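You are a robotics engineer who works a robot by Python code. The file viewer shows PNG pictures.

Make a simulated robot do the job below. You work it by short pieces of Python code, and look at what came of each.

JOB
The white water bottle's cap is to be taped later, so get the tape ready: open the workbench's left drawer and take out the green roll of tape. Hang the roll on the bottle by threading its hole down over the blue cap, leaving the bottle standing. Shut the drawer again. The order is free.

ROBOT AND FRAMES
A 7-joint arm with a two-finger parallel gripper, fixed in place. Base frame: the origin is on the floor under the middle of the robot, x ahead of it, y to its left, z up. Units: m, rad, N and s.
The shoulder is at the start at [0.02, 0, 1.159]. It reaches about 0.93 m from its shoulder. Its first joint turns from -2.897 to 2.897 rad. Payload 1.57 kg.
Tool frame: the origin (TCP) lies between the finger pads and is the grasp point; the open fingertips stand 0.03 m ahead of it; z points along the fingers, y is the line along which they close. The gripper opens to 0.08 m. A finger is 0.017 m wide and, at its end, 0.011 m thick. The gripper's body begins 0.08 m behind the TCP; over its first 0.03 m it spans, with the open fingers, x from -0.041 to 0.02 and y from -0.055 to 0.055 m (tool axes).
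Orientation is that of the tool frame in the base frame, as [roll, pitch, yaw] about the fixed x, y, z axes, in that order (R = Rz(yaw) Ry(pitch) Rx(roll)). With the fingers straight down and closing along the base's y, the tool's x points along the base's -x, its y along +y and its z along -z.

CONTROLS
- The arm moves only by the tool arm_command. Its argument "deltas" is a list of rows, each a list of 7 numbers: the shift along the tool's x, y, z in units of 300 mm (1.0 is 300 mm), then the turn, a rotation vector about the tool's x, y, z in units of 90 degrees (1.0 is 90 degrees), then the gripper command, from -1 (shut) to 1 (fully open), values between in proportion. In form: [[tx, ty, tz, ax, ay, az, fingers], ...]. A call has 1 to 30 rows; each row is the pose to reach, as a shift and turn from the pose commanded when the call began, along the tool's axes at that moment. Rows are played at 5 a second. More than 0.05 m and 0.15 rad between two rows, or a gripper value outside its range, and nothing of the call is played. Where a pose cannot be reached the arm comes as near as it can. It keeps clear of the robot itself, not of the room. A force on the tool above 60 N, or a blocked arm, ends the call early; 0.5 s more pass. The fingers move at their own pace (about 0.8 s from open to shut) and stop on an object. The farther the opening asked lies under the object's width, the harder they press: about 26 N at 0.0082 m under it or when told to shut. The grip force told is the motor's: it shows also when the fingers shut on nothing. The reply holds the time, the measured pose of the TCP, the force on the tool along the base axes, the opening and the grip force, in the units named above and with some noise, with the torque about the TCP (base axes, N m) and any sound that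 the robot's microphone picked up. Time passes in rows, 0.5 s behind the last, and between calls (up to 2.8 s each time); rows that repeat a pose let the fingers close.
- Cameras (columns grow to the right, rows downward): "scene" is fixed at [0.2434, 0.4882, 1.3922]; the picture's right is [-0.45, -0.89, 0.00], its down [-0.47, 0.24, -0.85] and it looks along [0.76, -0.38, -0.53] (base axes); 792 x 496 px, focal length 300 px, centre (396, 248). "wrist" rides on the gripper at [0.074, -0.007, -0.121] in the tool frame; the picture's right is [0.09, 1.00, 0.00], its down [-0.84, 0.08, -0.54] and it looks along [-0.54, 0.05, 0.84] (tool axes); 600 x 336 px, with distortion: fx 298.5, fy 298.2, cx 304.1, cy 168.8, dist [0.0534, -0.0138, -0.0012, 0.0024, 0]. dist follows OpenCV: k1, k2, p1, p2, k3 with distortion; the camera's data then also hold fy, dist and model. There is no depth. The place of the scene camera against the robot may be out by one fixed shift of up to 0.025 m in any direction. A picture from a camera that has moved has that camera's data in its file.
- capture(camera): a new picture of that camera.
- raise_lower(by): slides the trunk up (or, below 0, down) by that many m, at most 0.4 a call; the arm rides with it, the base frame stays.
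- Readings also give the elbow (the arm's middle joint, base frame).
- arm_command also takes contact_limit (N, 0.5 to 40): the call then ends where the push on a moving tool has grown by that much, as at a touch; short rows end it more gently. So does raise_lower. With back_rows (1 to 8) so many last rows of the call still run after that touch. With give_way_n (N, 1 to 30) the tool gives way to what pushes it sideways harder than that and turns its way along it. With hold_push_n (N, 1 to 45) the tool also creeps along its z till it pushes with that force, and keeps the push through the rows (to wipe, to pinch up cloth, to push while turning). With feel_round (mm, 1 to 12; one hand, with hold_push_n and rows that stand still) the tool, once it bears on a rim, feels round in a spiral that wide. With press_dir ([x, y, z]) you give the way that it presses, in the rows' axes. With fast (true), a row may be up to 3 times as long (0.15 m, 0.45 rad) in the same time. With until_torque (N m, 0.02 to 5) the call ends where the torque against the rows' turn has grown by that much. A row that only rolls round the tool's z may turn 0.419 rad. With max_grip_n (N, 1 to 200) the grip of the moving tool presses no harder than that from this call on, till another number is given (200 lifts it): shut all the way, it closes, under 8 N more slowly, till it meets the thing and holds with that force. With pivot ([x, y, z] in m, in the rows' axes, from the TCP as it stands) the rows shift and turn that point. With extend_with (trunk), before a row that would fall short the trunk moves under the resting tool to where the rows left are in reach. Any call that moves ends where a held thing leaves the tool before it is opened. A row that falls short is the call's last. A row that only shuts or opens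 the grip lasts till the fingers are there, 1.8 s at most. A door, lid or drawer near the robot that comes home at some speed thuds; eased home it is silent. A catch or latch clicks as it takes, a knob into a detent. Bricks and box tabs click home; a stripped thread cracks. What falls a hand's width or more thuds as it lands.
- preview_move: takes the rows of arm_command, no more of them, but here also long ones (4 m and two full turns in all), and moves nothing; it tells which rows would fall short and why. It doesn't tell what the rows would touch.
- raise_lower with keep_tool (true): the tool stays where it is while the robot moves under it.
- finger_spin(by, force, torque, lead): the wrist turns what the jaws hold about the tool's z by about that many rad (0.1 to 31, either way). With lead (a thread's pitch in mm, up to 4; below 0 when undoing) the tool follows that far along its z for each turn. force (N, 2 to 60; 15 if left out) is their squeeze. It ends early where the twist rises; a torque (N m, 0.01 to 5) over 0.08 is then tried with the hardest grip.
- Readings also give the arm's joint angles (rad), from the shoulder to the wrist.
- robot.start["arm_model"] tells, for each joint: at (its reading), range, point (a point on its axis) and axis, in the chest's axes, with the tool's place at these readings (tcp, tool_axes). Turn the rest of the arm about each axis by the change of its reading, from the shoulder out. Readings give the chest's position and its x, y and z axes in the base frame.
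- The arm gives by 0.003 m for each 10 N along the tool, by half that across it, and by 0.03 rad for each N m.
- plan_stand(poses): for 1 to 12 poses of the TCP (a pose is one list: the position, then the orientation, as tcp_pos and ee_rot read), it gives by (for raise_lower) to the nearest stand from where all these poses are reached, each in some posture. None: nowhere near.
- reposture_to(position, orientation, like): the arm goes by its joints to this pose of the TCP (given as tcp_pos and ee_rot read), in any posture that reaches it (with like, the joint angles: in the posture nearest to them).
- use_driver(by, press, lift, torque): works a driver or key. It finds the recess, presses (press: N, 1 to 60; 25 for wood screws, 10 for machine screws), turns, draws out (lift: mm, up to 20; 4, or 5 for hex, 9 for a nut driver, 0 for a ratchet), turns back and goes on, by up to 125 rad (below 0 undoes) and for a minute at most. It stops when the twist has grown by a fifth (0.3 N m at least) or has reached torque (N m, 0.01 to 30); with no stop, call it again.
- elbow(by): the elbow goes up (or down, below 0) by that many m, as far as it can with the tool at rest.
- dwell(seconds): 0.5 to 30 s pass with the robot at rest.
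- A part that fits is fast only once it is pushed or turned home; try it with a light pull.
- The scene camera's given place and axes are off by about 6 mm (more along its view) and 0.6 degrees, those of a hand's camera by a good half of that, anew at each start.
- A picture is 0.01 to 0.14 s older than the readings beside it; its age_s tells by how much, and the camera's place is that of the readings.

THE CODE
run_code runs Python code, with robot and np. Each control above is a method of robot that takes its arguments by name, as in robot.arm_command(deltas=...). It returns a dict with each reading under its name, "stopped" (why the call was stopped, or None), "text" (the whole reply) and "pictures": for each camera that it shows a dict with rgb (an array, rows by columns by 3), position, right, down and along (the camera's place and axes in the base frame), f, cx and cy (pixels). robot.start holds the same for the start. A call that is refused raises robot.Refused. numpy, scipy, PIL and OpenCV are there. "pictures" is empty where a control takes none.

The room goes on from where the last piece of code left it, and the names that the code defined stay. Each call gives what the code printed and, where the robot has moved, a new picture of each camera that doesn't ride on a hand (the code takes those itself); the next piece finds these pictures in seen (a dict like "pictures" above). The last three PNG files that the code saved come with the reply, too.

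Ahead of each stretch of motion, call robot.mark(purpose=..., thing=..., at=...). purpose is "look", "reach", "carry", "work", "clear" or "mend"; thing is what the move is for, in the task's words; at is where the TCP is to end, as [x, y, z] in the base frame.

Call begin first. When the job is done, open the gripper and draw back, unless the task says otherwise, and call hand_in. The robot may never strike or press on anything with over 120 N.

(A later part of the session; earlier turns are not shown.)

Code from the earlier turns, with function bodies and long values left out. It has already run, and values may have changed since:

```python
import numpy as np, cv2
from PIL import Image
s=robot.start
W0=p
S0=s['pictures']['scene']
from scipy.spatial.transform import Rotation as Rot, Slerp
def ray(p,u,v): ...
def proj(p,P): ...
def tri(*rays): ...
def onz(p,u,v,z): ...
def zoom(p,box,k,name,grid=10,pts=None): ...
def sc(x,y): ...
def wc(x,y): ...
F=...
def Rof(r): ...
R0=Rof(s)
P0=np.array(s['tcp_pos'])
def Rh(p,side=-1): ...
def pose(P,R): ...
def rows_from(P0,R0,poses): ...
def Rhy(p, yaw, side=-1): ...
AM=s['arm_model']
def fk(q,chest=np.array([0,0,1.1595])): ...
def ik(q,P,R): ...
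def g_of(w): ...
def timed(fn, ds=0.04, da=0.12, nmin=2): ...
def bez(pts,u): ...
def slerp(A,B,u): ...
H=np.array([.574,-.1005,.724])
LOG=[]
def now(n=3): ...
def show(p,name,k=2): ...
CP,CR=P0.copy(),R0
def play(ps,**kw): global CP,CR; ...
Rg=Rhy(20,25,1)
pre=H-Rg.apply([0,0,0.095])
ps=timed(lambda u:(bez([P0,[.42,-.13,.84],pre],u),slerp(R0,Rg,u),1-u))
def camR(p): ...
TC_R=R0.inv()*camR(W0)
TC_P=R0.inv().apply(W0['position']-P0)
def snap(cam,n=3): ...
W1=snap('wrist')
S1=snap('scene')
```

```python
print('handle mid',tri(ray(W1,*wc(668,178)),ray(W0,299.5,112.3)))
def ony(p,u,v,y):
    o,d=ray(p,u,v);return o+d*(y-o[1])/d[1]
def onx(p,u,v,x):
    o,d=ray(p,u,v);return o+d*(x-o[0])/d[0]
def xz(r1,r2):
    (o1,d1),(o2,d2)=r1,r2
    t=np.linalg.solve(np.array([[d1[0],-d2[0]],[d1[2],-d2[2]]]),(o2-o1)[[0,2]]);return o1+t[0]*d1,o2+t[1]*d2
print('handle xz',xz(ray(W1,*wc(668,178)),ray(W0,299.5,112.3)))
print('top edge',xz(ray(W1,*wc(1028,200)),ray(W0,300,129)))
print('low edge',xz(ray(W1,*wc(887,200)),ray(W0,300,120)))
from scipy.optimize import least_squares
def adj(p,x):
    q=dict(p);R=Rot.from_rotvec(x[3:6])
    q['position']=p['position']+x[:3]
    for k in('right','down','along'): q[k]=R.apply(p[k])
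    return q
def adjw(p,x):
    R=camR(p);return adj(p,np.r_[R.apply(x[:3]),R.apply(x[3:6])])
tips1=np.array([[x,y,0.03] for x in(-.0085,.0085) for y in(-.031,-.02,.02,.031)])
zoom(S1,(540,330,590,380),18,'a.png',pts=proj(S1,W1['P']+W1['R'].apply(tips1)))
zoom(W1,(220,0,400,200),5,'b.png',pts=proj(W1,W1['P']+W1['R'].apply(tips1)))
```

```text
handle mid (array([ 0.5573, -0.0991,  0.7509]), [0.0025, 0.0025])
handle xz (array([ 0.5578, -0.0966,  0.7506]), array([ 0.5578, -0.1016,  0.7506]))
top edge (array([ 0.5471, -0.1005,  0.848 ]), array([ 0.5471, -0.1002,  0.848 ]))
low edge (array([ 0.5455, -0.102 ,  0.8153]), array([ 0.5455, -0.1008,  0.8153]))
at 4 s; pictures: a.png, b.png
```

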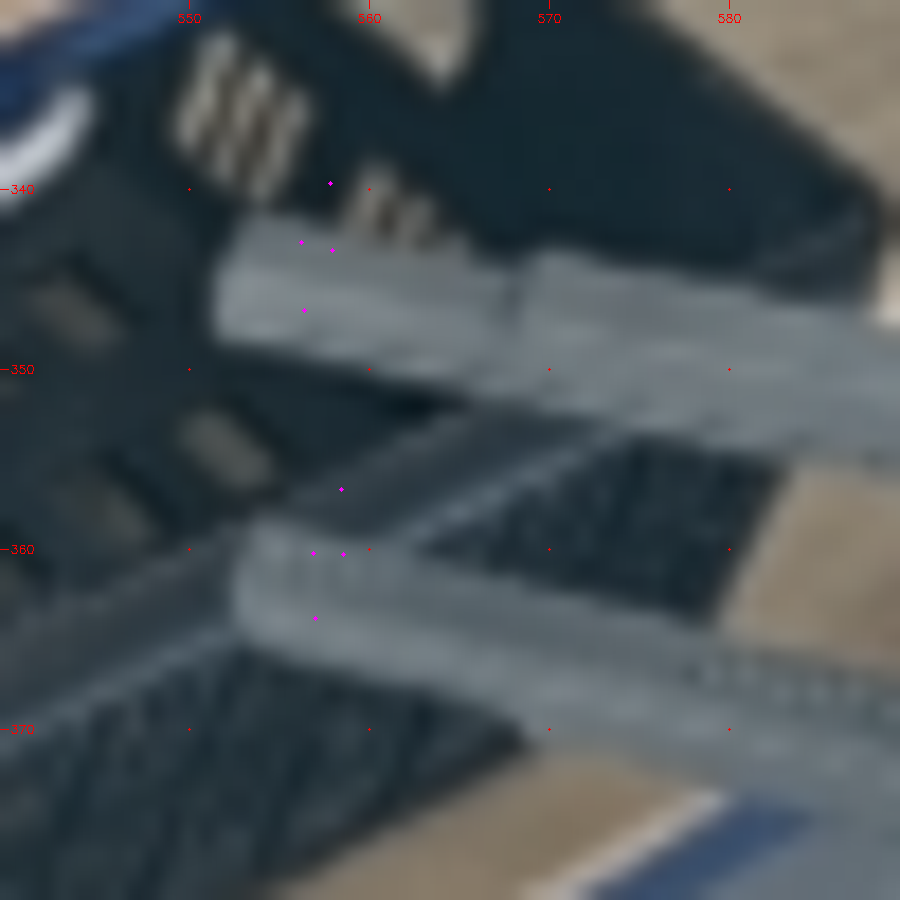

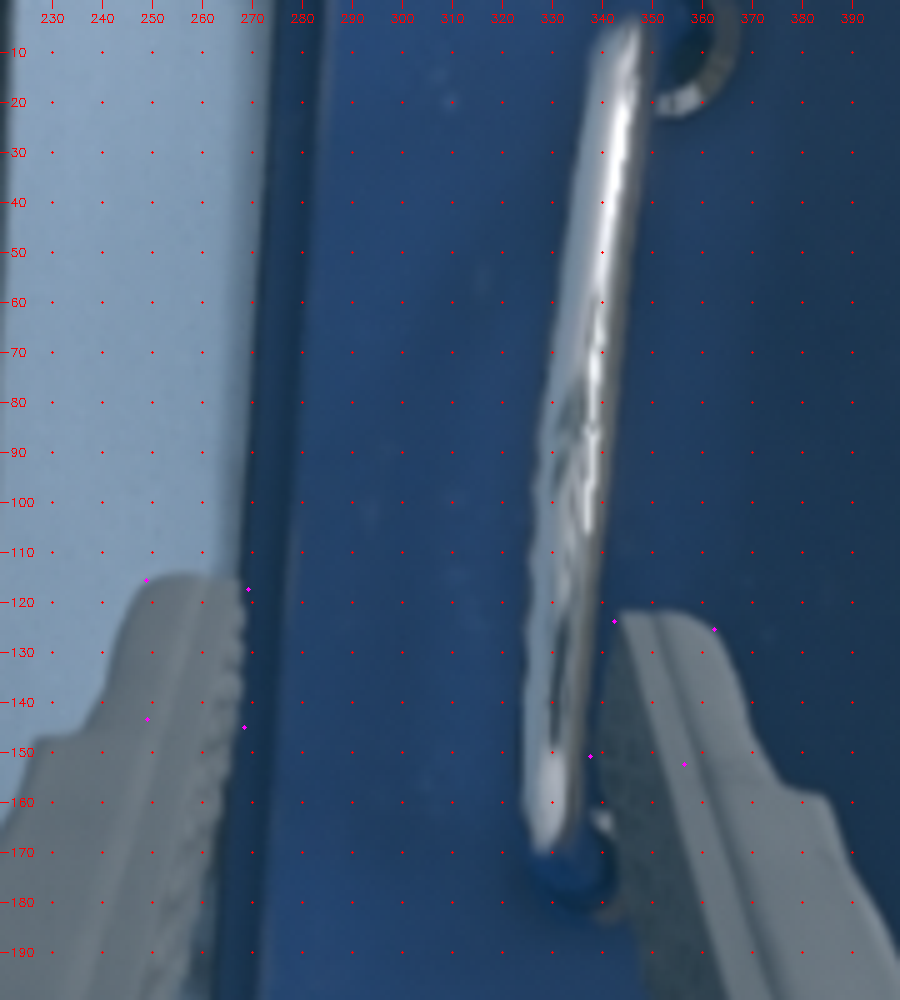

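```python
print('rosettes',onz(W1,354,7,.7506),onz(W1,338,172.5,.7506))
T0=P0+R0.apply(np.array([[-.0085,.051,.03],[.0085,.051,.03],[-.0085,-.04,.03],[.0085,-.04,.03]]));u0=np.array([[644.3,249.5],[656.3,254.2],[674.8,236],[686.8,240.3]])
T1=W1['P']+W1['R'].apply(tips1);u1=proj(S1,T1)+[-4.7,1.7]
FF={k:v for k,v in F.items() if k!='handle'}
def res(x):
    S=adj(S0,x);e=[(proj(S,T0)-u0).ravel()*.7,(proj(S,T1)-u1).ravel()*.4]
    for k,(a,b) in FF.items():
        if k in('corner',): P=onz(W0,*wc(*b),.849)
        elif k.startswith('ph'): P=onz(W0,*wc(*b),.853)
        else: P=tri(ray(S,*sc(*a)),ray(W0,*wc(*b)))[0]
        e.append((proj(S,P)[0]-sc(*a))*.6)
    e.append((proj(S,[.5578,-.1,.7506])[0]-[531,345])*.7)
    e.append(x[:3]/.015);e.append(x[3:]/.008)
    return np.concatenate(e)
o=least_squares(res,np.zeros(6));XS=o.x;print(XS,o.fun.round(1))
S=adj(S0,XS)
for k,(a,b) in F.items(): print(k,*tri(ray(S,*sc(*a)),ray(W0,*wc(*b))))
print('handle S/W1',xz(ray(W1,*wc(668,178)),ray(S,531,345)))
```

```text
rosettes [ 0.5965 -0.0325  0.7506] [ 0.604  -0.1577  0.7506]
[-0.0005 -0.0211 -0.0005  0.0015  0.003  -0.0015] [-0.3 -0.5 -0.2 -0.   0.3 -0.2  0.4 -0.  -0.6 -0.1 -0.6 -0.1 -0.6 -0.1
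 -0.6 -0.2 -0.6 -0.1 -0.6 -0.1 -0.7 -0.1 -0.7 -0.1  0.7 -0.3  0.2  0.3
  0.1  0.4 -0.   0.   0.1  0.3  0.5  0.6  0.1  0.8  0.2  0.3  1.3  0.3
 -0.  -1.4 -0.   0.2  0.4 -0.2]
corner [0.5462 0.2916 0.8469] [0.0001, 0.0001]
cap [ 0.5845 -0.1884  1.0183] [0.0014, 0.0014]
pen_y [0.8398 0.1545 0.861 ] [0.0019, 0.0019]
pen_k [ 0.8393 -0.1397  0.8628] [0.0001, 0.0001]
sd [0.7685 0.1206 0.861 ] [0.0013, 0.0013]
ph [ 0.6247 -0.1298  0.8533] [0.0017, 0.0017]
ph2 [ 0.6187 -0.072   0.8556] [0.0015, 0.0015]
ph3 [ 0.7355 -0.1244  0.8531] [0.0007, 0.0007]
handle [ 0.5672 -0.101   0.7348] [0.0024, 0.0024]
handle S/W1 (array([ 0.5615, -0.0961,  0.7497]), array([ 0.5615, -0.0977,  0.7497]))
at 4 s; pictures: none, as the robot has not moved
```

```python
H=np.array([.559,-.098,.750])
Pg=H-Rg.apply([0,0,0.012])
A=CP.copy()
ps=timed(lambda u:(bez([A,Pg-Rg.apply([0,0,.04]),Pg],u),Rg,0.0),ds=0.018)
robot.mark(purpose='reach',thing="left drawer's handle",at=Pg.tolist())
r=play(ps+[(Pg,Rg,-1)])
W2=snap('wrist');show(W2,'w.png')
for pe in (20,30,40):
    pp=[(H-[d,0,0]-Rhy(p,25,1).apply([0,0,.012]),Rhy(p,25,1),-1) for d,p in[(.05,20),(.1,(20+pe)/2),(.15,pe),(.18,pe),(.2,pe),(.22,pe),(.24,pe),(.26,pe),(.28,pe)]]
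    print(pe,robot.preview_move(deltas=rows_from(CP,CR,pp))['text'])
```

```text
clock: 6.7
tcp_pos: [0.5491, -0.1037, 0.7553]
ee_rot: [1.886, -0.157, 1.983]
contact_force: [0.4, 0.4, 1.2]
ft_torque: [0.23, -0.01, -0.07]
opening: 0.0113
finger_force: 26.0
joint angles: [0.923, 1.546, 0.408, 1.689, 1.892, 0.887, -1.625]
elbow: [0.2473, -0.2796, 1.1381]
joints allow a turn about the tool's z of: [4.712, -2.094]
trunk travel left (down, up): [-0.339, 0.141]
chest position: [-0.0003, -0.0002, 1.1596]
chest axes: [[1.0, 0.0, 0.0001], [0.0, 1.0, 0.0], [-0.0001, 0.0, 1.0]]
err [ 0.0003 -0.0006  0.0016] [ 0.0123  0.0017 -0.0013]
20 would fall short: row 5, 6, 7, 8, 9 (row 5: the arm would meet the robot's body; short by 0.021 m and 0.0 rad; no clear posture reaches the last pose from here; with extend_with the robot looks for a place from which the rows are in reach)
30 would fall short: row 5, 6, 7, 8, 9 (row 5: the arm would meet the robot's body; short by 0.006 m and 0.0 rad; no clear posture reaches the last pose from here; it does with the tool turned by [-0.192, 0.471, 0.105] rad about the base axes; with extend_with the robot looks for a place from which the rows are in reach)
40 would fall short: row 7, 8, 9 (row 7: the arm would meet the robot's body; short by 0.02 m and 0.0 rad; no clear posture reaches the last pose from here; it does with the tool turned by [-0.175, 0.471, 0.14] rad about the base axes; with extend_with the robot looks for a place from which the rows are in reach)
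at 7 s; pictures: scene, w.png
```

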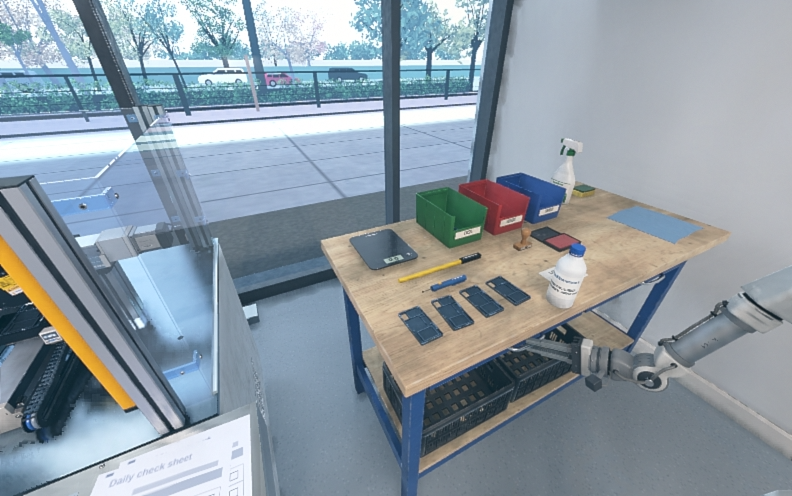

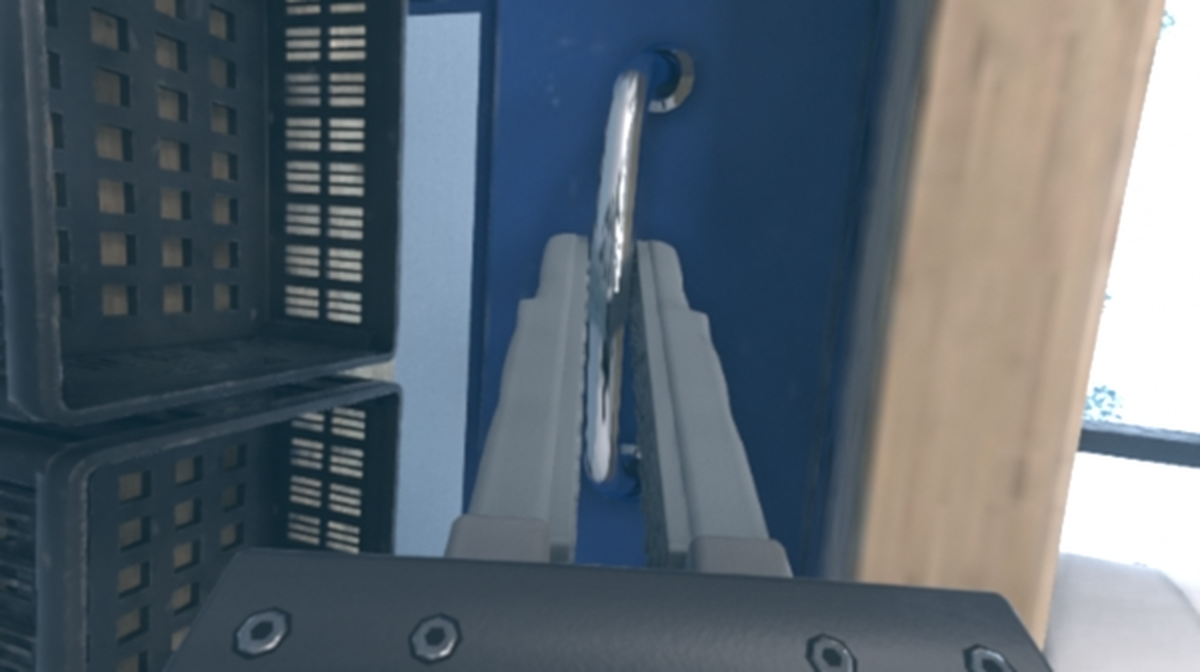

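```python
def hp(d,p,g=-1):
    R=Rhy(p,25,1);return (H+[-d,0,0.0005]-R.apply([0,0,.012]),R,g)
def pitch_of(d): return np.interp(d,[0,.05,.21,.27],[20,20,42,56])
ps=timed(lambda u:hp(.21*u,pitch_of(.21*u)),ds=0.018)
print(len(ps));pv=robot.preview_move(deltas=rows_from(CP,CR,ps))['text'];print(pv)
if 'every row' in pv:
    robot.mark(purpose='work',thing="left drawer",at=ps[-1][0].tolist())
    r=play(ps)
    W3=snap('wrist');show(W3,'w.png');S3=adj(snap('scene'),XS);zoom(S3,(420,270,720,470),5,'a.png',20)
```

```text
16
every row is in reach
clock: 10.2
tcp_pos: [0.3397, -0.1026, 0.7607]
ee_rot: [2.235, -0.297, 1.906]
contact_force: [3.9, -2.2, 10.4]
ft_torque: [0.44, -0.32, -0.25]
opening: 0.0117
finger_force: 26.5
joint angles: [1.098, 1.323, 0.18, 2.224, 1.916, 0.827, -1.749]
elbow: [0.1884, -0.3131, 1.2164]
joints allow a turn about the tool's z of: [6.109, -2.094]
trunk travel left (down, up): [-0.339, 0.141]
chest position: [-0.0005, -0.0001, 1.16]
chest axes: [[1.0, 0.0, 0.0002], [0.0, 1.0, -0.0001], [-0.0002, 0.0001, 1.0]]
err [-0.0012  0.0005  0.0029] [ 0.0161 -0.0149 -0.0042]
at 10 s; pictures: scene, w.png, a.png
```

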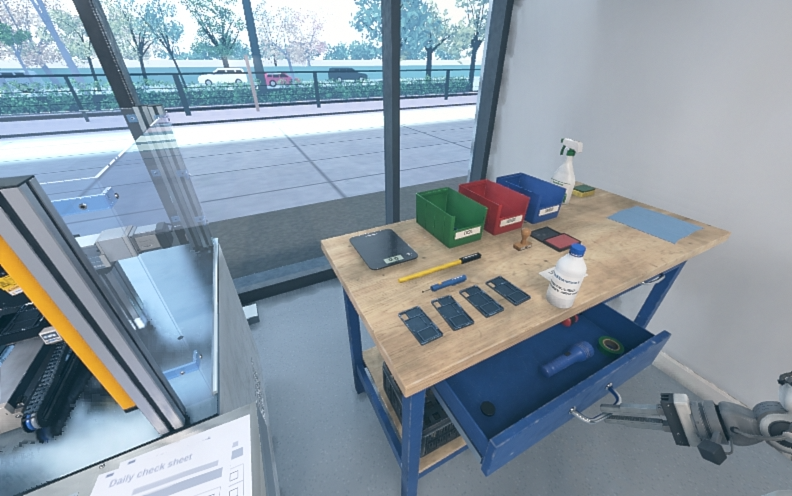

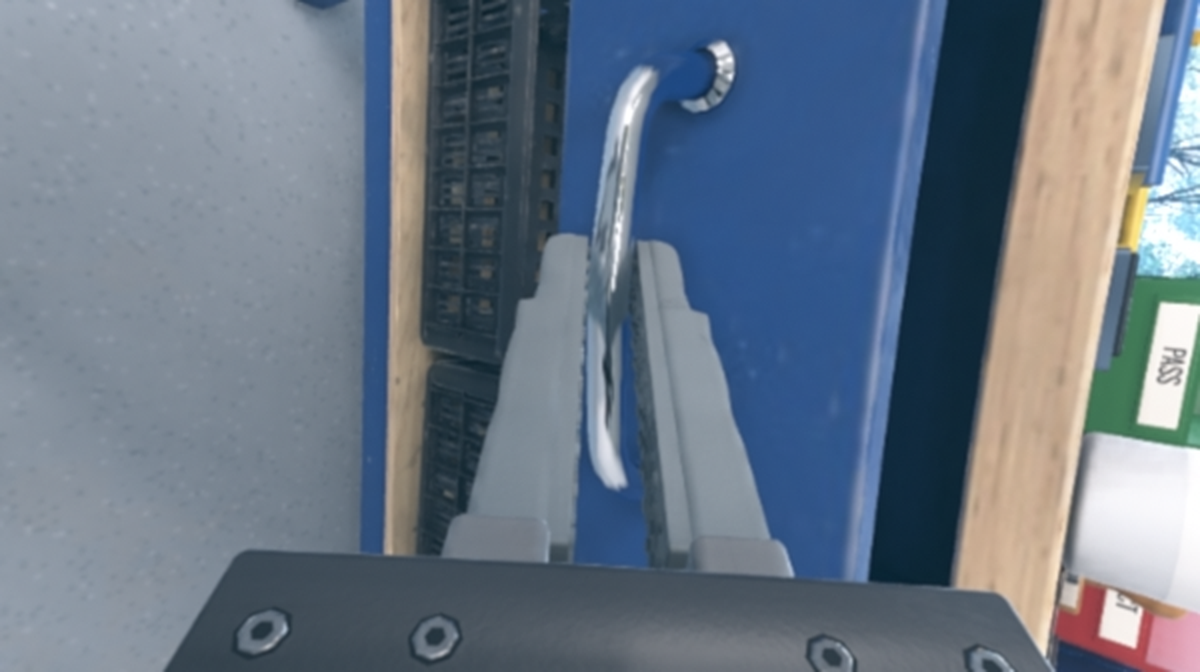

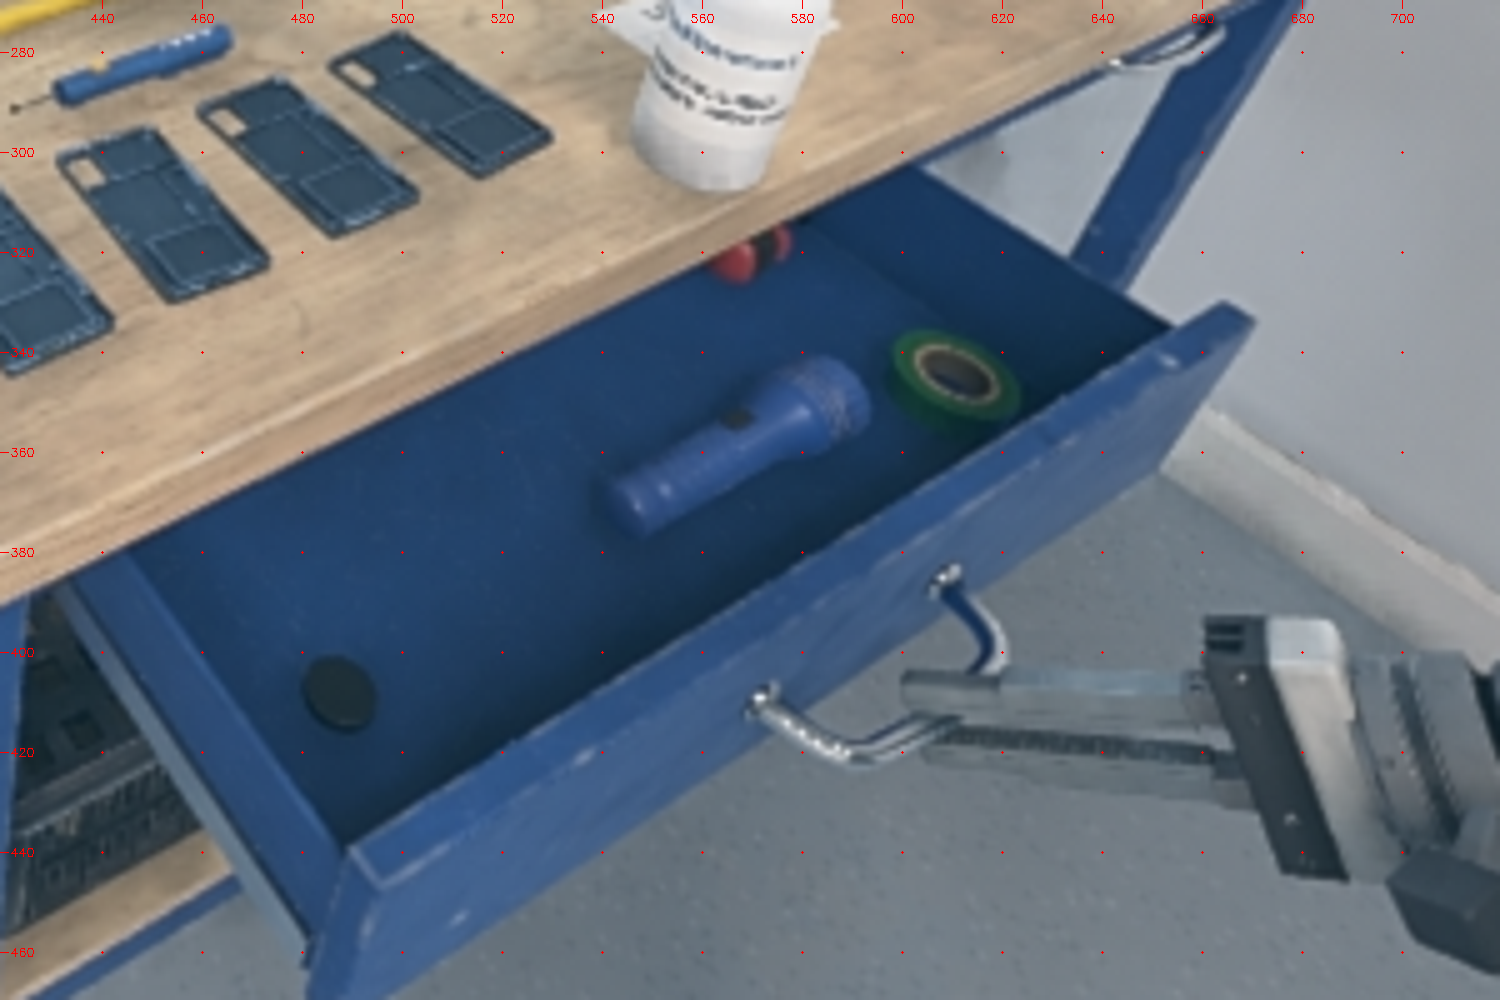

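```python
zoom(S3,(570,315,680,375),13,'a.png',10)
print('rosettes',onz(S3,571.5,410,.750),onz(S3,608.5,385.5,.750))
for n,uv in dict(front_tl=(496,447),front_tr=(670,333.5),front_br=(652,364)).items(): print(n,onx(S3,*uv,.392))
for n,uv in dict(ftl_in=(489,439),ftr_in=(664,329.5)).items(): print(n,onz(S3,*uv,.81))
for z in(.77,.79): print('side',onz(S3,654,335,z),onz(S3,603,303,z))
for z in(.70,.715,.73):
    print(z,'tape',onz(S3,610.7,344.5,z),onz(S3,598,341,z),onz(S3,623.5,349,z),'torchhead',onz(S3,589,347.5,z+.005),'floor corner',onz(S3,595,323,z-.018))
```

```text
rosettes [ 0.3959 -0.0368  0.75  ] [ 0.3954 -0.1653  0.75  ]
front_tl [0.392  0.1999 0.8324]
front_tr [ 0.392  -0.3454  0.8367]
front_br [ 0.392  -0.374   0.7057]
ftl_in [0.4138 0.1912 0.81  ]
ftr_in [ 0.4133 -0.386   0.81  ]
side [ 0.4265 -0.3991  0.77  ] [ 0.5663 -0.3991  0.77  ]
side [ 0.4206 -0.3712  0.79  ] [ 0.5559 -0.3712  0.79  ]
0.7 tape [ 0.4838 -0.3469  0.7   ] [ 0.5083 -0.3266  0.7   ] [ 0.4576 -0.3634  0.7   ] torchhead [ 0.5032 -0.276   0.705 ] floor corner [ 0.5653 -0.4083  0.682 ]
0.715 tape [ 0.4785 -0.3293  0.715 ] [ 0.5025 -0.3094  0.715 ] [ 0.4529 -0.3454  0.715 ] torchhead [ 0.4976 -0.2597  0.72  ] floor corner [ 0.5585 -0.3898  0.697 ]
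0.73 tape [ 0.4733 -0.3116  0.73  ] [ 0.4968 -0.2922  0.73  ] [ 0.4483 -0.3274  0.73  ] torchhead [ 0.4919 -0.2435  0.735 ] floor corner [ 0.5517 -0.3713  0.712 ]
at 10 s; pictures: a.png
```

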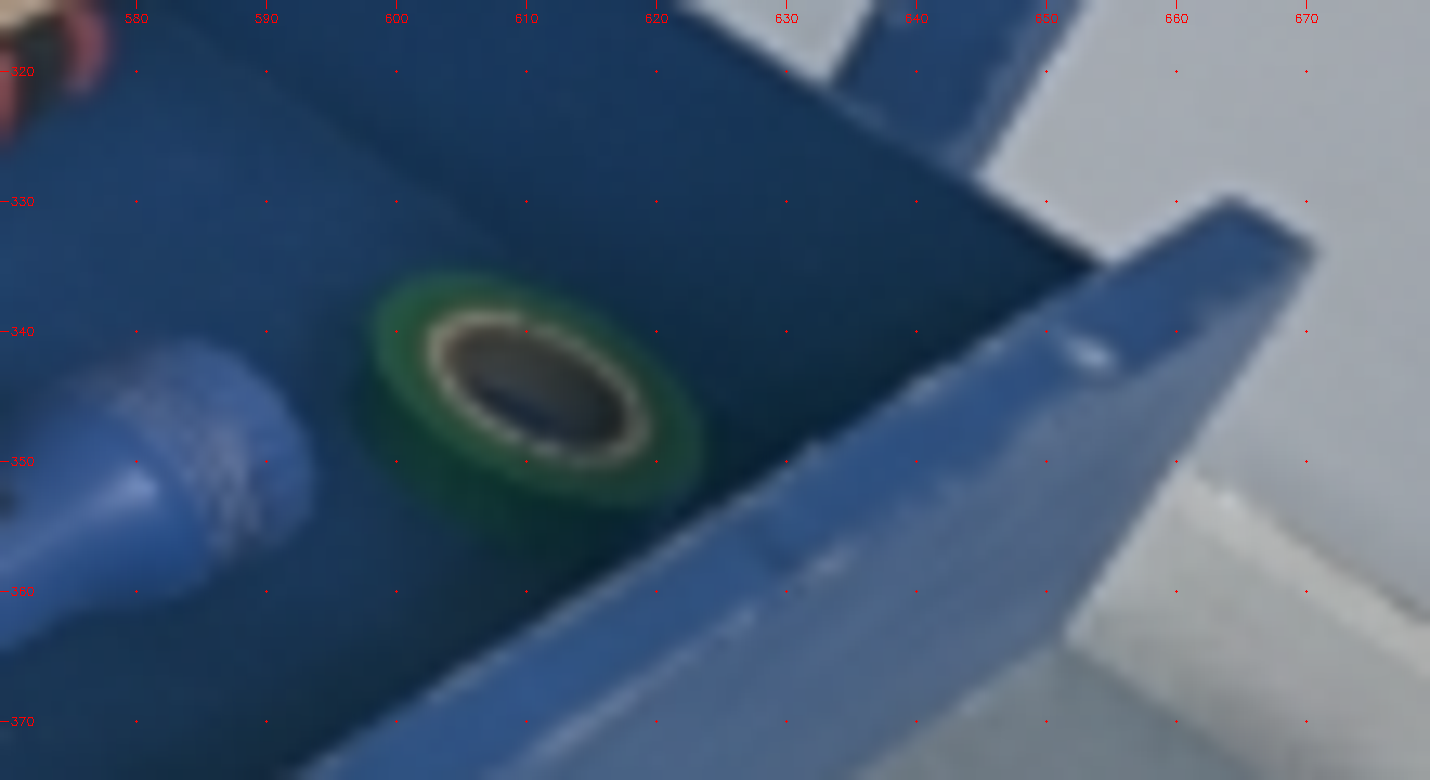

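```python
for z in(.78,.79,.80): print(z,onz(S3,446,381,z),onz(S3,487,438,z),onz(S3,654,335,z))
def z13(x,y): return (570+x/13-.5,315+y/13-.5)
outer=[(370,328),(385,292),(440,271),(520,277),(600,309),(670,363),(705,430),(695,480),(630,505),(550,497),(470,462),(400,397)]
inner=[(445,355),(460,331),(495,323),(545,334),(595,364),(630,405),(625,440),(585,451),(535,440),(485,412),(455,380)]
def circ(Q):
    Q=np.array(Q)[:,:2];c=np.linalg.lstsq(np.c_[2*Q,np.ones(len(Q))],(Q**2).sum(1),rcond=None)[0]
    r=np.sqrt(c[2]+c[0]**2+c[1]**2);return c[:2],r,np.std(np.linalg.norm(Q-c[:2],axis=1))
for z in(.72,.73,.74):
    print(z,circ([onz(S3,*z13(*p),z) for p in outer]),circ([onz(S3,*z13(*p),z) for p in inner]))
zoom(W0,(195,170,260,235),14,'a.png',10)
```

```text
0.78 [0.5607 0.1794 0.78  ] [0.4258 0.1792 0.78  ] [ 0.4235 -0.3851  0.78  ]
0.79 [0.5555 0.1841 0.79  ] [0.4228 0.1839 0.79  ] [ 0.4206 -0.3712  0.79  ]
0.8 [0.5503 0.1888 0.8   ] [0.4198 0.1886 0.8   ] [ 0.4176 -0.3573  0.8   ]
0.72 (array([ 0.4776, -0.3253]), np.float64(0.031983207431941954), np.float64(0.0009832924191626106)) (array([ 0.4772, -0.325 ]), np.float64(0.017131826510590004), np.float64(0.00012948637416345751))
0.73 (array([ 0.4741, -0.3135]), np.float64(0.03150702520253823), np.float64(0.000968652662430745)) (array([ 0.4737, -0.3132]), np.float64(0.016876759180056152), np.float64(0.00012755851528759997))
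0.74 (array([ 0.4706, -0.3017]), np.float64(0.031030842973137913), np.float64(0.0009540129056988591)) (array([ 0.4702, -0.3014]), np.float64(0.016621691849526155), np.float64(0.00012563065641173923))
at 10 s; pictures: a.png
```

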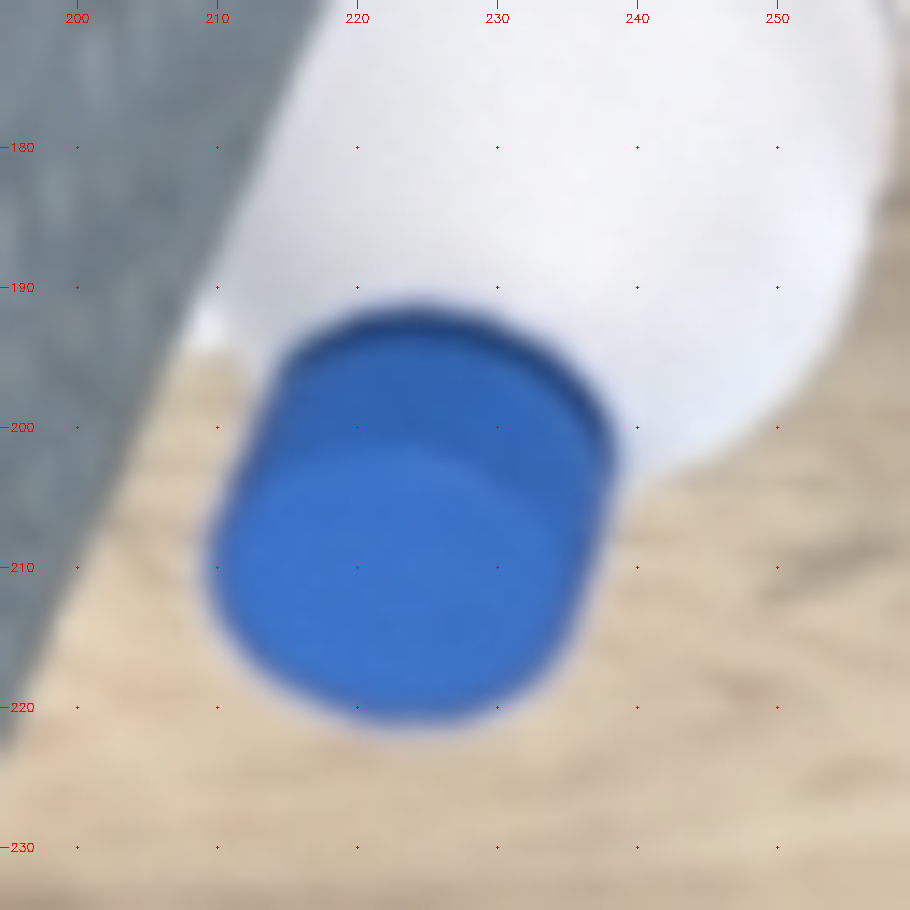

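```python
def Rdown(az):
    a=np.radians(az);x=np.array([np.cos(a),np.sin(a),0]);z=np.array([0,0,-1.]);return Rot.from_matrix(np.stack([x,np.cross(z,x),z],1))
def handpts(w):
    p=[[x,sy*(w/2+t),z] for x in(-.0085,0,.0085) for sy in(-1,1) for z in np.arange(-.08,.0301,.005) for t in(0,.011 if z>0.001 else .016)]
    p+=[[x,y,z] for x in(-.041,-.01,.02) for y in np.linspace(-.055,.055,7) for z in(-.08,-.095,-.11,-.13)]
    p+=[[.074+x,-.007+y,-.13+z] for x in(-.03,.03) for y in(-.025,.025) for z in(-.025,.025)]
    return np.array(p)
def boxd(Q,lo,hi): 
    d=np.maximum(np.array(lo)-Q,Q-np.array(hi));return (np.linalg.norm(np.maximum(d,0),axis=1)+np.minimum(d.max(1),0)).min()
def clear(P,R,g,d=.21):
    Q=P+R.apply(handpts((g+1)*.04))
    return np.array([boxd(Q,[.546,-1.1,.815],[1.2,.3,.85]),boxd(Q,[.604-d,-.39,.69],[.624-d,.2,.812]),boxd(Q,[.555-d,-.16,.746],[.565-d,-.04,.756]),boxd(Q,[.55,-.222,.85],[.62,-.154,1.02])])
def smooth(u,a,b): t=np.clip((u-a)/(b-a),0,1);return t*t*(3-2*t)
A,RA=CP.copy(),CR
hov=np.array([.476,-.319,.865]);Rt=Rdown(90)
back=A-RA.apply([0,0,.075])+[0,0,.02]
fn=lambda u:(bez([A,back,[.30,-.19,.95],[.45,-.31,.93],hov],u),slerp(RA,Rt,u*1.25),-.2+1.1*smooth(u,.3,.9))
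ps=[(A+[0,0,.001],RA,-.2)]+timed(fn,ds=.035,da=.11)
q=LOG[-1]['joint angles']
for P,R,g in ps:
    q=ik(q,P,R);print(P,clear(P,R,g).round(3),q.round(2))
print(robot.preview_move(deltas=rows_from(CP,CR,ps))['text'])
```

```text
[ 0.3409 -0.1031  0.7588] [0.174 0.012 0.009 0.2  ] [ 1.09  1.32  0.18  2.23  1.94  0.82 -1.76]
[ 0.3385 -0.1046  0.761 ] [0.175 0.015 0.009 0.2  ] [ 1.08  1.3   0.17  2.24  1.95  0.81 -1.76]
[ 0.3321 -0.1095  0.7712] [0.179 0.021 0.007 0.201] [ 1.08  1.25  0.17  2.28  1.98  0.78 -1.76]
[ 0.3237 -0.1186  0.7894] [0.184 0.03  0.013 0.201] [ 1.07  1.15  0.16  2.34  2.01  0.73 -1.73]
[ 0.3173 -0.1333  0.8158] [0.189 0.037 0.034 0.199] [ 1.05  1.01  0.16  2.39  2.03  0.63 -1.65]
[ 0.3175 -0.1519  0.8435] [0.189 0.042 0.058 0.194] [ 1.05  0.87  0.2   2.41  1.98  0.49 -1.49]
[ 0.3251 -0.1731  0.8681] [0.182 0.05  0.08  0.186] [ 1.09  0.76  0.29  2.38  1.79  0.3  -1.21]
[ 0.339  -0.1961  0.8879] [0.168 0.06  0.101 0.171] [ 1.    0.67  0.25  2.31  1.28  0.24 -0.58]
[ 0.358  -0.2199  0.9016] [0.149 0.066 0.12  0.15 ] [ 0.71  0.63 -0.03  2.2   0.99  0.36 -0.16]
[ 0.3803 -0.2436  0.909 ] [0.127 0.071 0.138 0.127] [ 0.5   0.66 -0.23  2.07  0.8   0.47  0.12]
[ 0.4047 -0.2664  0.9101] [0.101 0.067 0.155 0.103] [ 0.36  0.74 -0.37  1.92  0.68  0.57  0.33]
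[ 0.4298 -0.2877  0.9047] [0.073 0.062 0.17  0.081] [ 0.27  0.85 -0.47  1.76  0.59  0.68  0.49]
[ 0.4526 -0.3049  0.8931] [0.046 0.051 0.18  0.076] [ 0.28  0.93 -0.48  1.63  0.59  0.74  0.53]
[ 0.4672 -0.3146  0.8796] [0.03  0.038 0.185 0.065] [ 0.3   0.99 -0.48  1.54  0.59  0.76  0.55]
[ 0.4742 -0.3183  0.869 ] [0.023 0.029 0.185 0.058] [ 0.3   1.02 -0.47  1.5   0.59  0.76  0.55]
[ 0.476 -0.319  0.865] [0.021 0.026 0.185 0.056] [ 0.31  1.04 -0.47  1.49  0.6   0.76  0.56]
every row is in reach
at 10 s; pictures: scene
```

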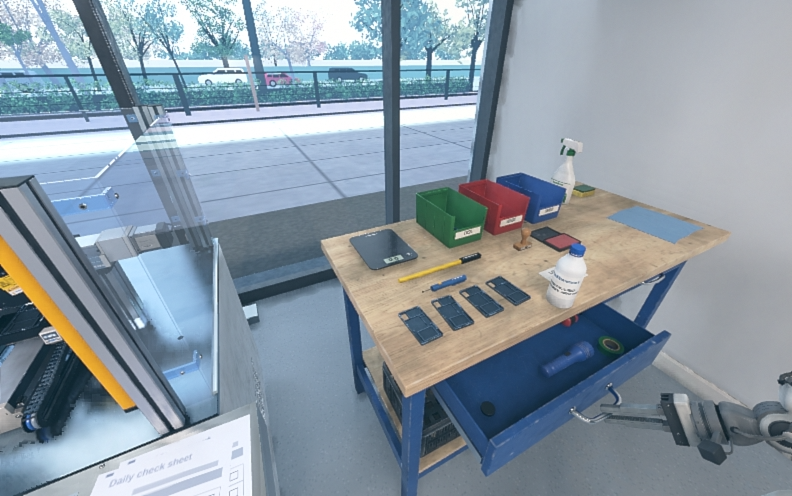

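```python
A=CP+[0,0,.001]
back=A-RA.apply([0,0,.08])+[0,0,.005]
fn=lambda u:(bez([A,back,[.30,-.20,.95],[.45,-.31,.93],hov],u),slerp(RA,Rt,u*1.2),-.1+1.0*smooth(u,.3,.9))
ps=timed(fn,ds=.032,da=.10)
pv=robot.preview_move(deltas=rows_from(CP,CR,ps))['text'];print(pv,np.min([clear(*p) for p in ps],0))
if 'every row' in pv:
    robot.mark(purpose='clear',thing="left drawer's handle",at=A.tolist())
    play([(A,RA,-.1)])
    robot.mark(purpose='reach',thing="green roll of tape",at=hov.tolist())
    play(ps)
    W4=snap('wrist');show(W4,'w.png');S4=adj(snap('scene'),XS);zoom(S4,(500,200,760,400),5,'a.png',20)
```

```text
every row is in reach [0.021  0.0131 0.0106 0.056 ]
clock: 11.2
tcp_pos: [0.3407, -0.1016, 0.7582]
ee_rot: [2.252, -0.284, 1.906]
contact_force: [0.1, -0.4, -0.3]
ft_torque: [-0.03, -0.01, -0.01]
opening: 0.0366
finger_force: 0.1
joint angles: [1.084, 1.321, 0.178, 2.225, 1.943, 0.82, -1.768]
elbow: [0.1905, -0.3115, 1.2161]
joints allow a turn about the tool's z of: [6.109, -2.094]
trunk travel left (down, up): [-0.34, 0.14]
chest position: [-0.0003, -0.0002, 1.1599]
chest axes: [[1.0, 0.0, 0.0], [0.0, 1.0, -0.0001], [0.0, 0.0001, 1.0]]
err [-0.0002  0.0015 -0.0006] [-0.0015 -0.0038  0.0007]
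clock: 14.8
tcp_pos: [0.4781, -0.3178, 0.8654]
ee_rot: [-3.139, -0.003, 1.568]
contact_force: [-0.6, 0.1, -0.2]
ft_torque: [0.01, 0.01, -0.04]
opening: 0.0763
finger_force: 0.0
joint angles: [0.298, 1.04, -0.478, 1.485, 0.607, 0.77, 0.557]
elbow: [0.3284, -0.1116, 1.3151]
joints allow a turn about the tool's z of: [2.793, -4.538]
trunk travel left (down, up): [-0.34, 0.14]
chest position: [-0.0003, -0.0002, 1.1593]
chest axes: [[1.0, 0.0, 0.0], [0.0, 1.0, 0.0], [0.0, 0.0, 1.0]]
err [0.0021 0.0012 0.0004] [ 0.003   0.0026 -0.0028]
at 15 s; pictures: scene, w.png, a.png
```

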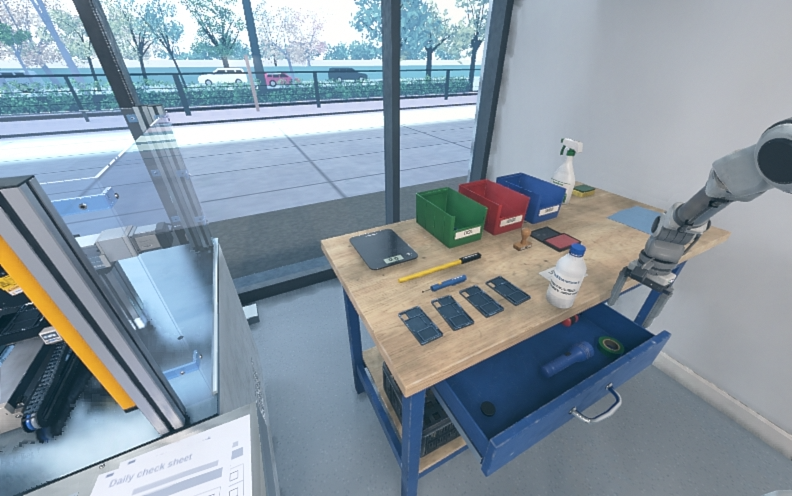

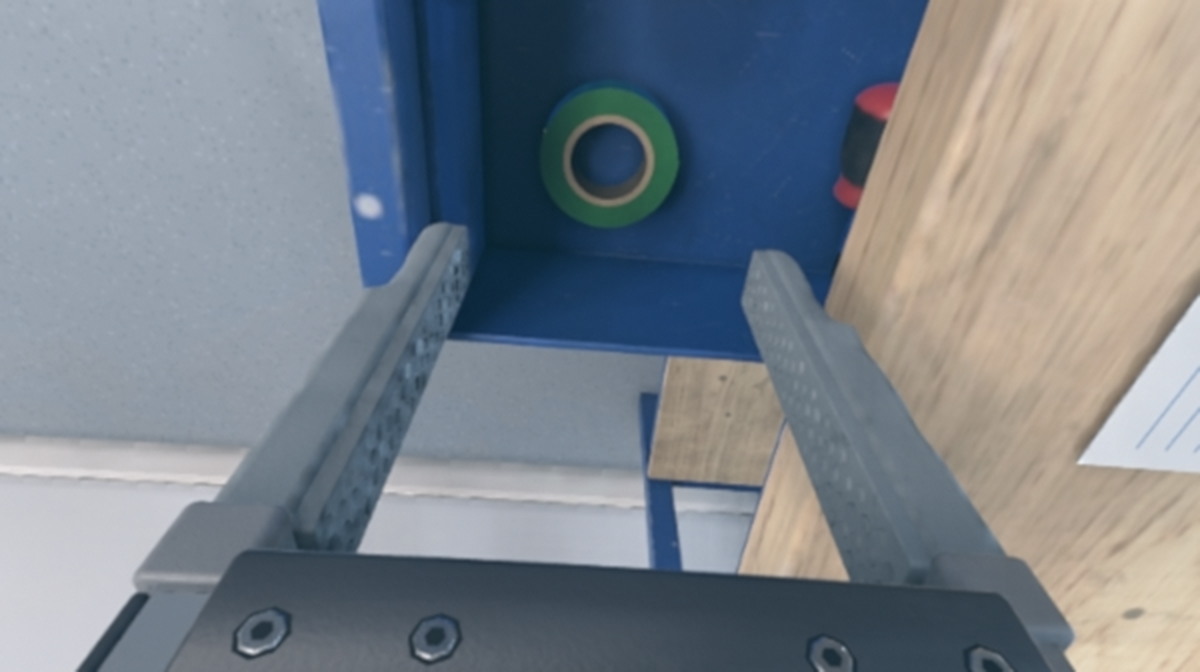

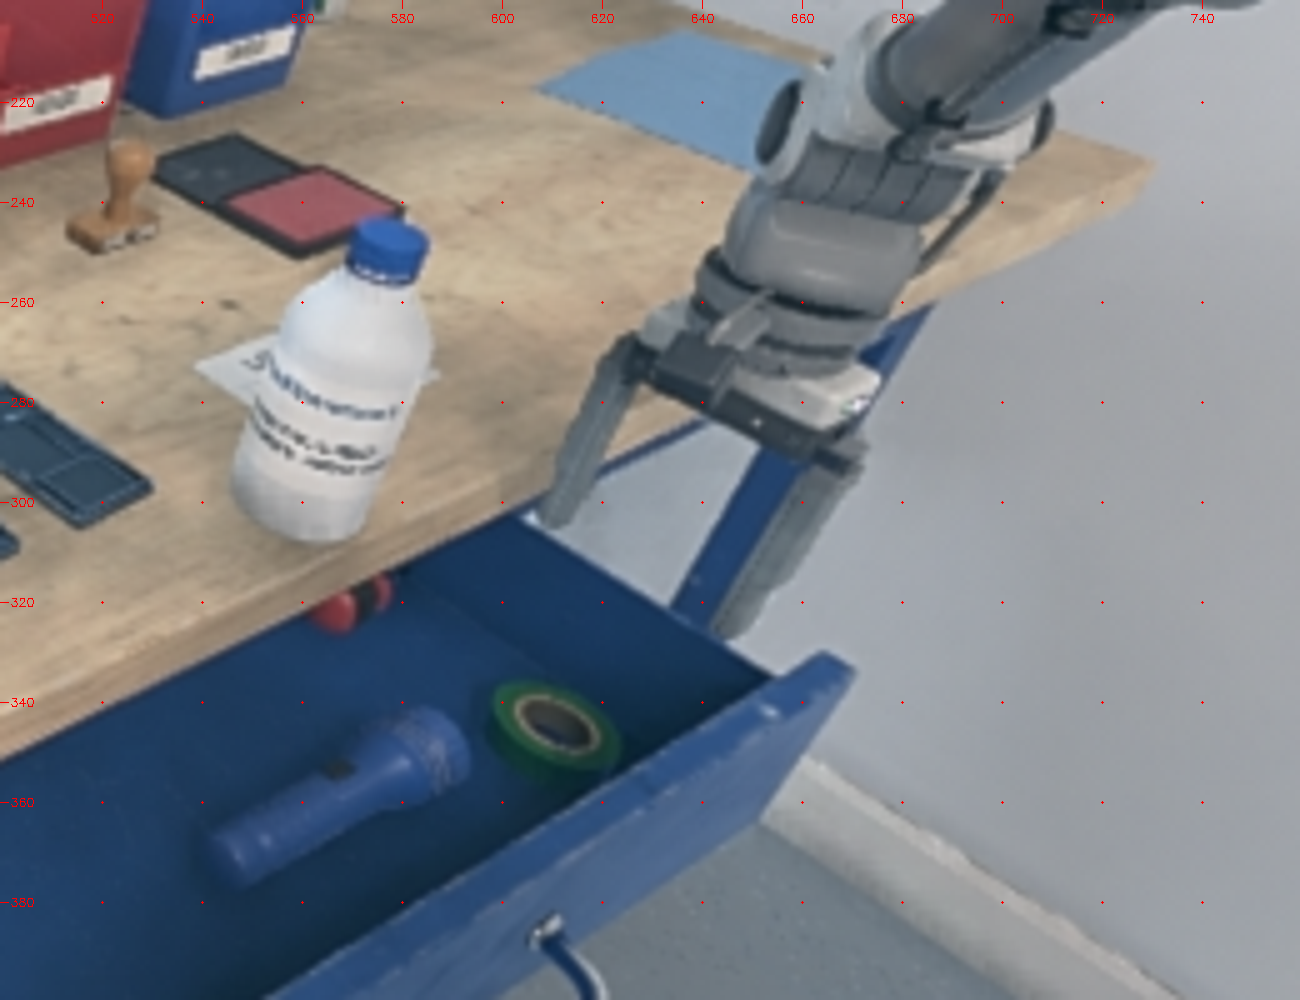

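```python
print(W4['P'])
T,e=tri(ray(W4,*wc(609,160.5)),ray(S3,610.8,344.2));print('tape',T,e)
zoom(W4,(190,20,370,190),7,'a.png',10)
for z in(.70,.71): print('floor front',onz(W4,*wc(481,100),z),onz(W4,*wc(486,245),z),'floor side',onz(W4,*wc(700,263),z))
print('inner wall top',onz(W4,*wc(425,100),.783),'side top',onz(W4,*wc(600,349),.783))
print('front top',onz(W4,*wc(392,100),.81),onz(W4,*wc(335,100),.81))
print('bench edge',onz(W4,*wc(965,100),.85),onz(W4,*wc(897,100),.815))
```

```text
[ 0.4765 -0.3194  0.8656]
tape [ 0.4763 -0.3217  0.7226] [0.0002, 0.0002]
floor front [ 0.4167 -0.3068  0.7   ] [ 0.4171 -0.3773  0.7   ] floor side [ 0.5291 -0.3774  0.7   ]
floor front [ 0.4186 -0.3046  0.71  ] [ 0.419  -0.3727  0.71  ] floor side [ 0.5271 -0.3728  0.71  ]
inner wall top [ 0.4143 -0.2907  0.783 ] side top [ 0.4779 -0.3811  0.783 ]
front top [ 0.4127 -0.2856  0.81  ] [ 0.3971 -0.2872  0.81  ]
bench edge [ 0.5471 -0.2662  0.85  ] [ 0.5491 -0.2728  0.815 ]
at 15 s; pictures: a.png
```

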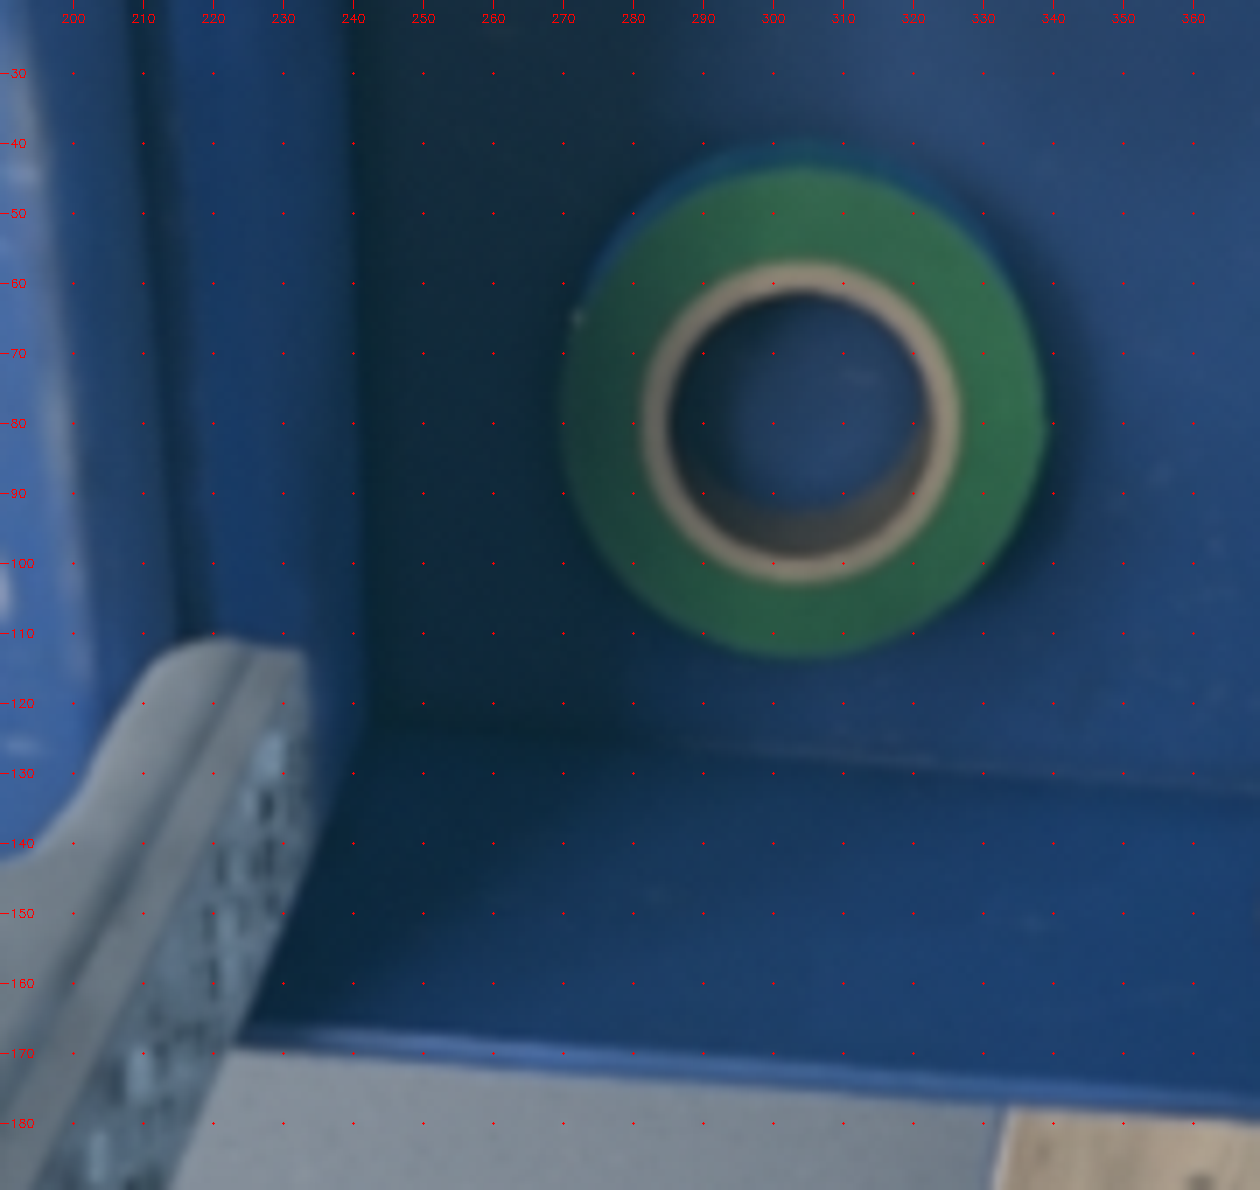

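```python
G=np.array([.4766,-.3226,.7375]);A=CP.copy()
ps=timed(lambda u:(bez([A,G+[0,0,.07],G],u),Rt,.9),ds=.022)
robot.mark(purpose='reach',thing="green roll of tape",at=G.tolist())
r=play(ps)
W5=snap('wrist');show(W5,'w.png')
zoom(W5,(200,50,420,220),6,'a.png',10,pts=proj(W5,W5['P']+W5['R'].apply([[0,0,.015]])))
```

```text
clock: 16.8
tcp_pos: [0.4784, -0.3219, 0.7378]
ee_rot: [-3.14, 0.0, 1.57]
contact_force: [-0.3, -0.2, -0.2]
ft_torque: [-0.01, 0.01, -0.03]
opening: 0.0763
finger_force: 0.1
joint angles: [0.372, 1.311, -0.384, 1.328, 0.661, 0.632, 0.536]
elbow: [0.3491, -0.1392, 1.219]
joints allow a turn about the tool's z of: [2.793, -4.538]
trunk travel left (down, up): [-0.34, 0.14]
chest position: [-0.0003, -0.0002, 1.1593]
chest axes: [[1.0, 0.0, 0.0], [0.0, 1.0, 0.0], [0.0, 0.0, 1.0]]
err [0.0018 0.0007 0.0003] [ 0.      0.0016 -0.0008]
at 17 s; pictures: scene, w.png, a.png
```

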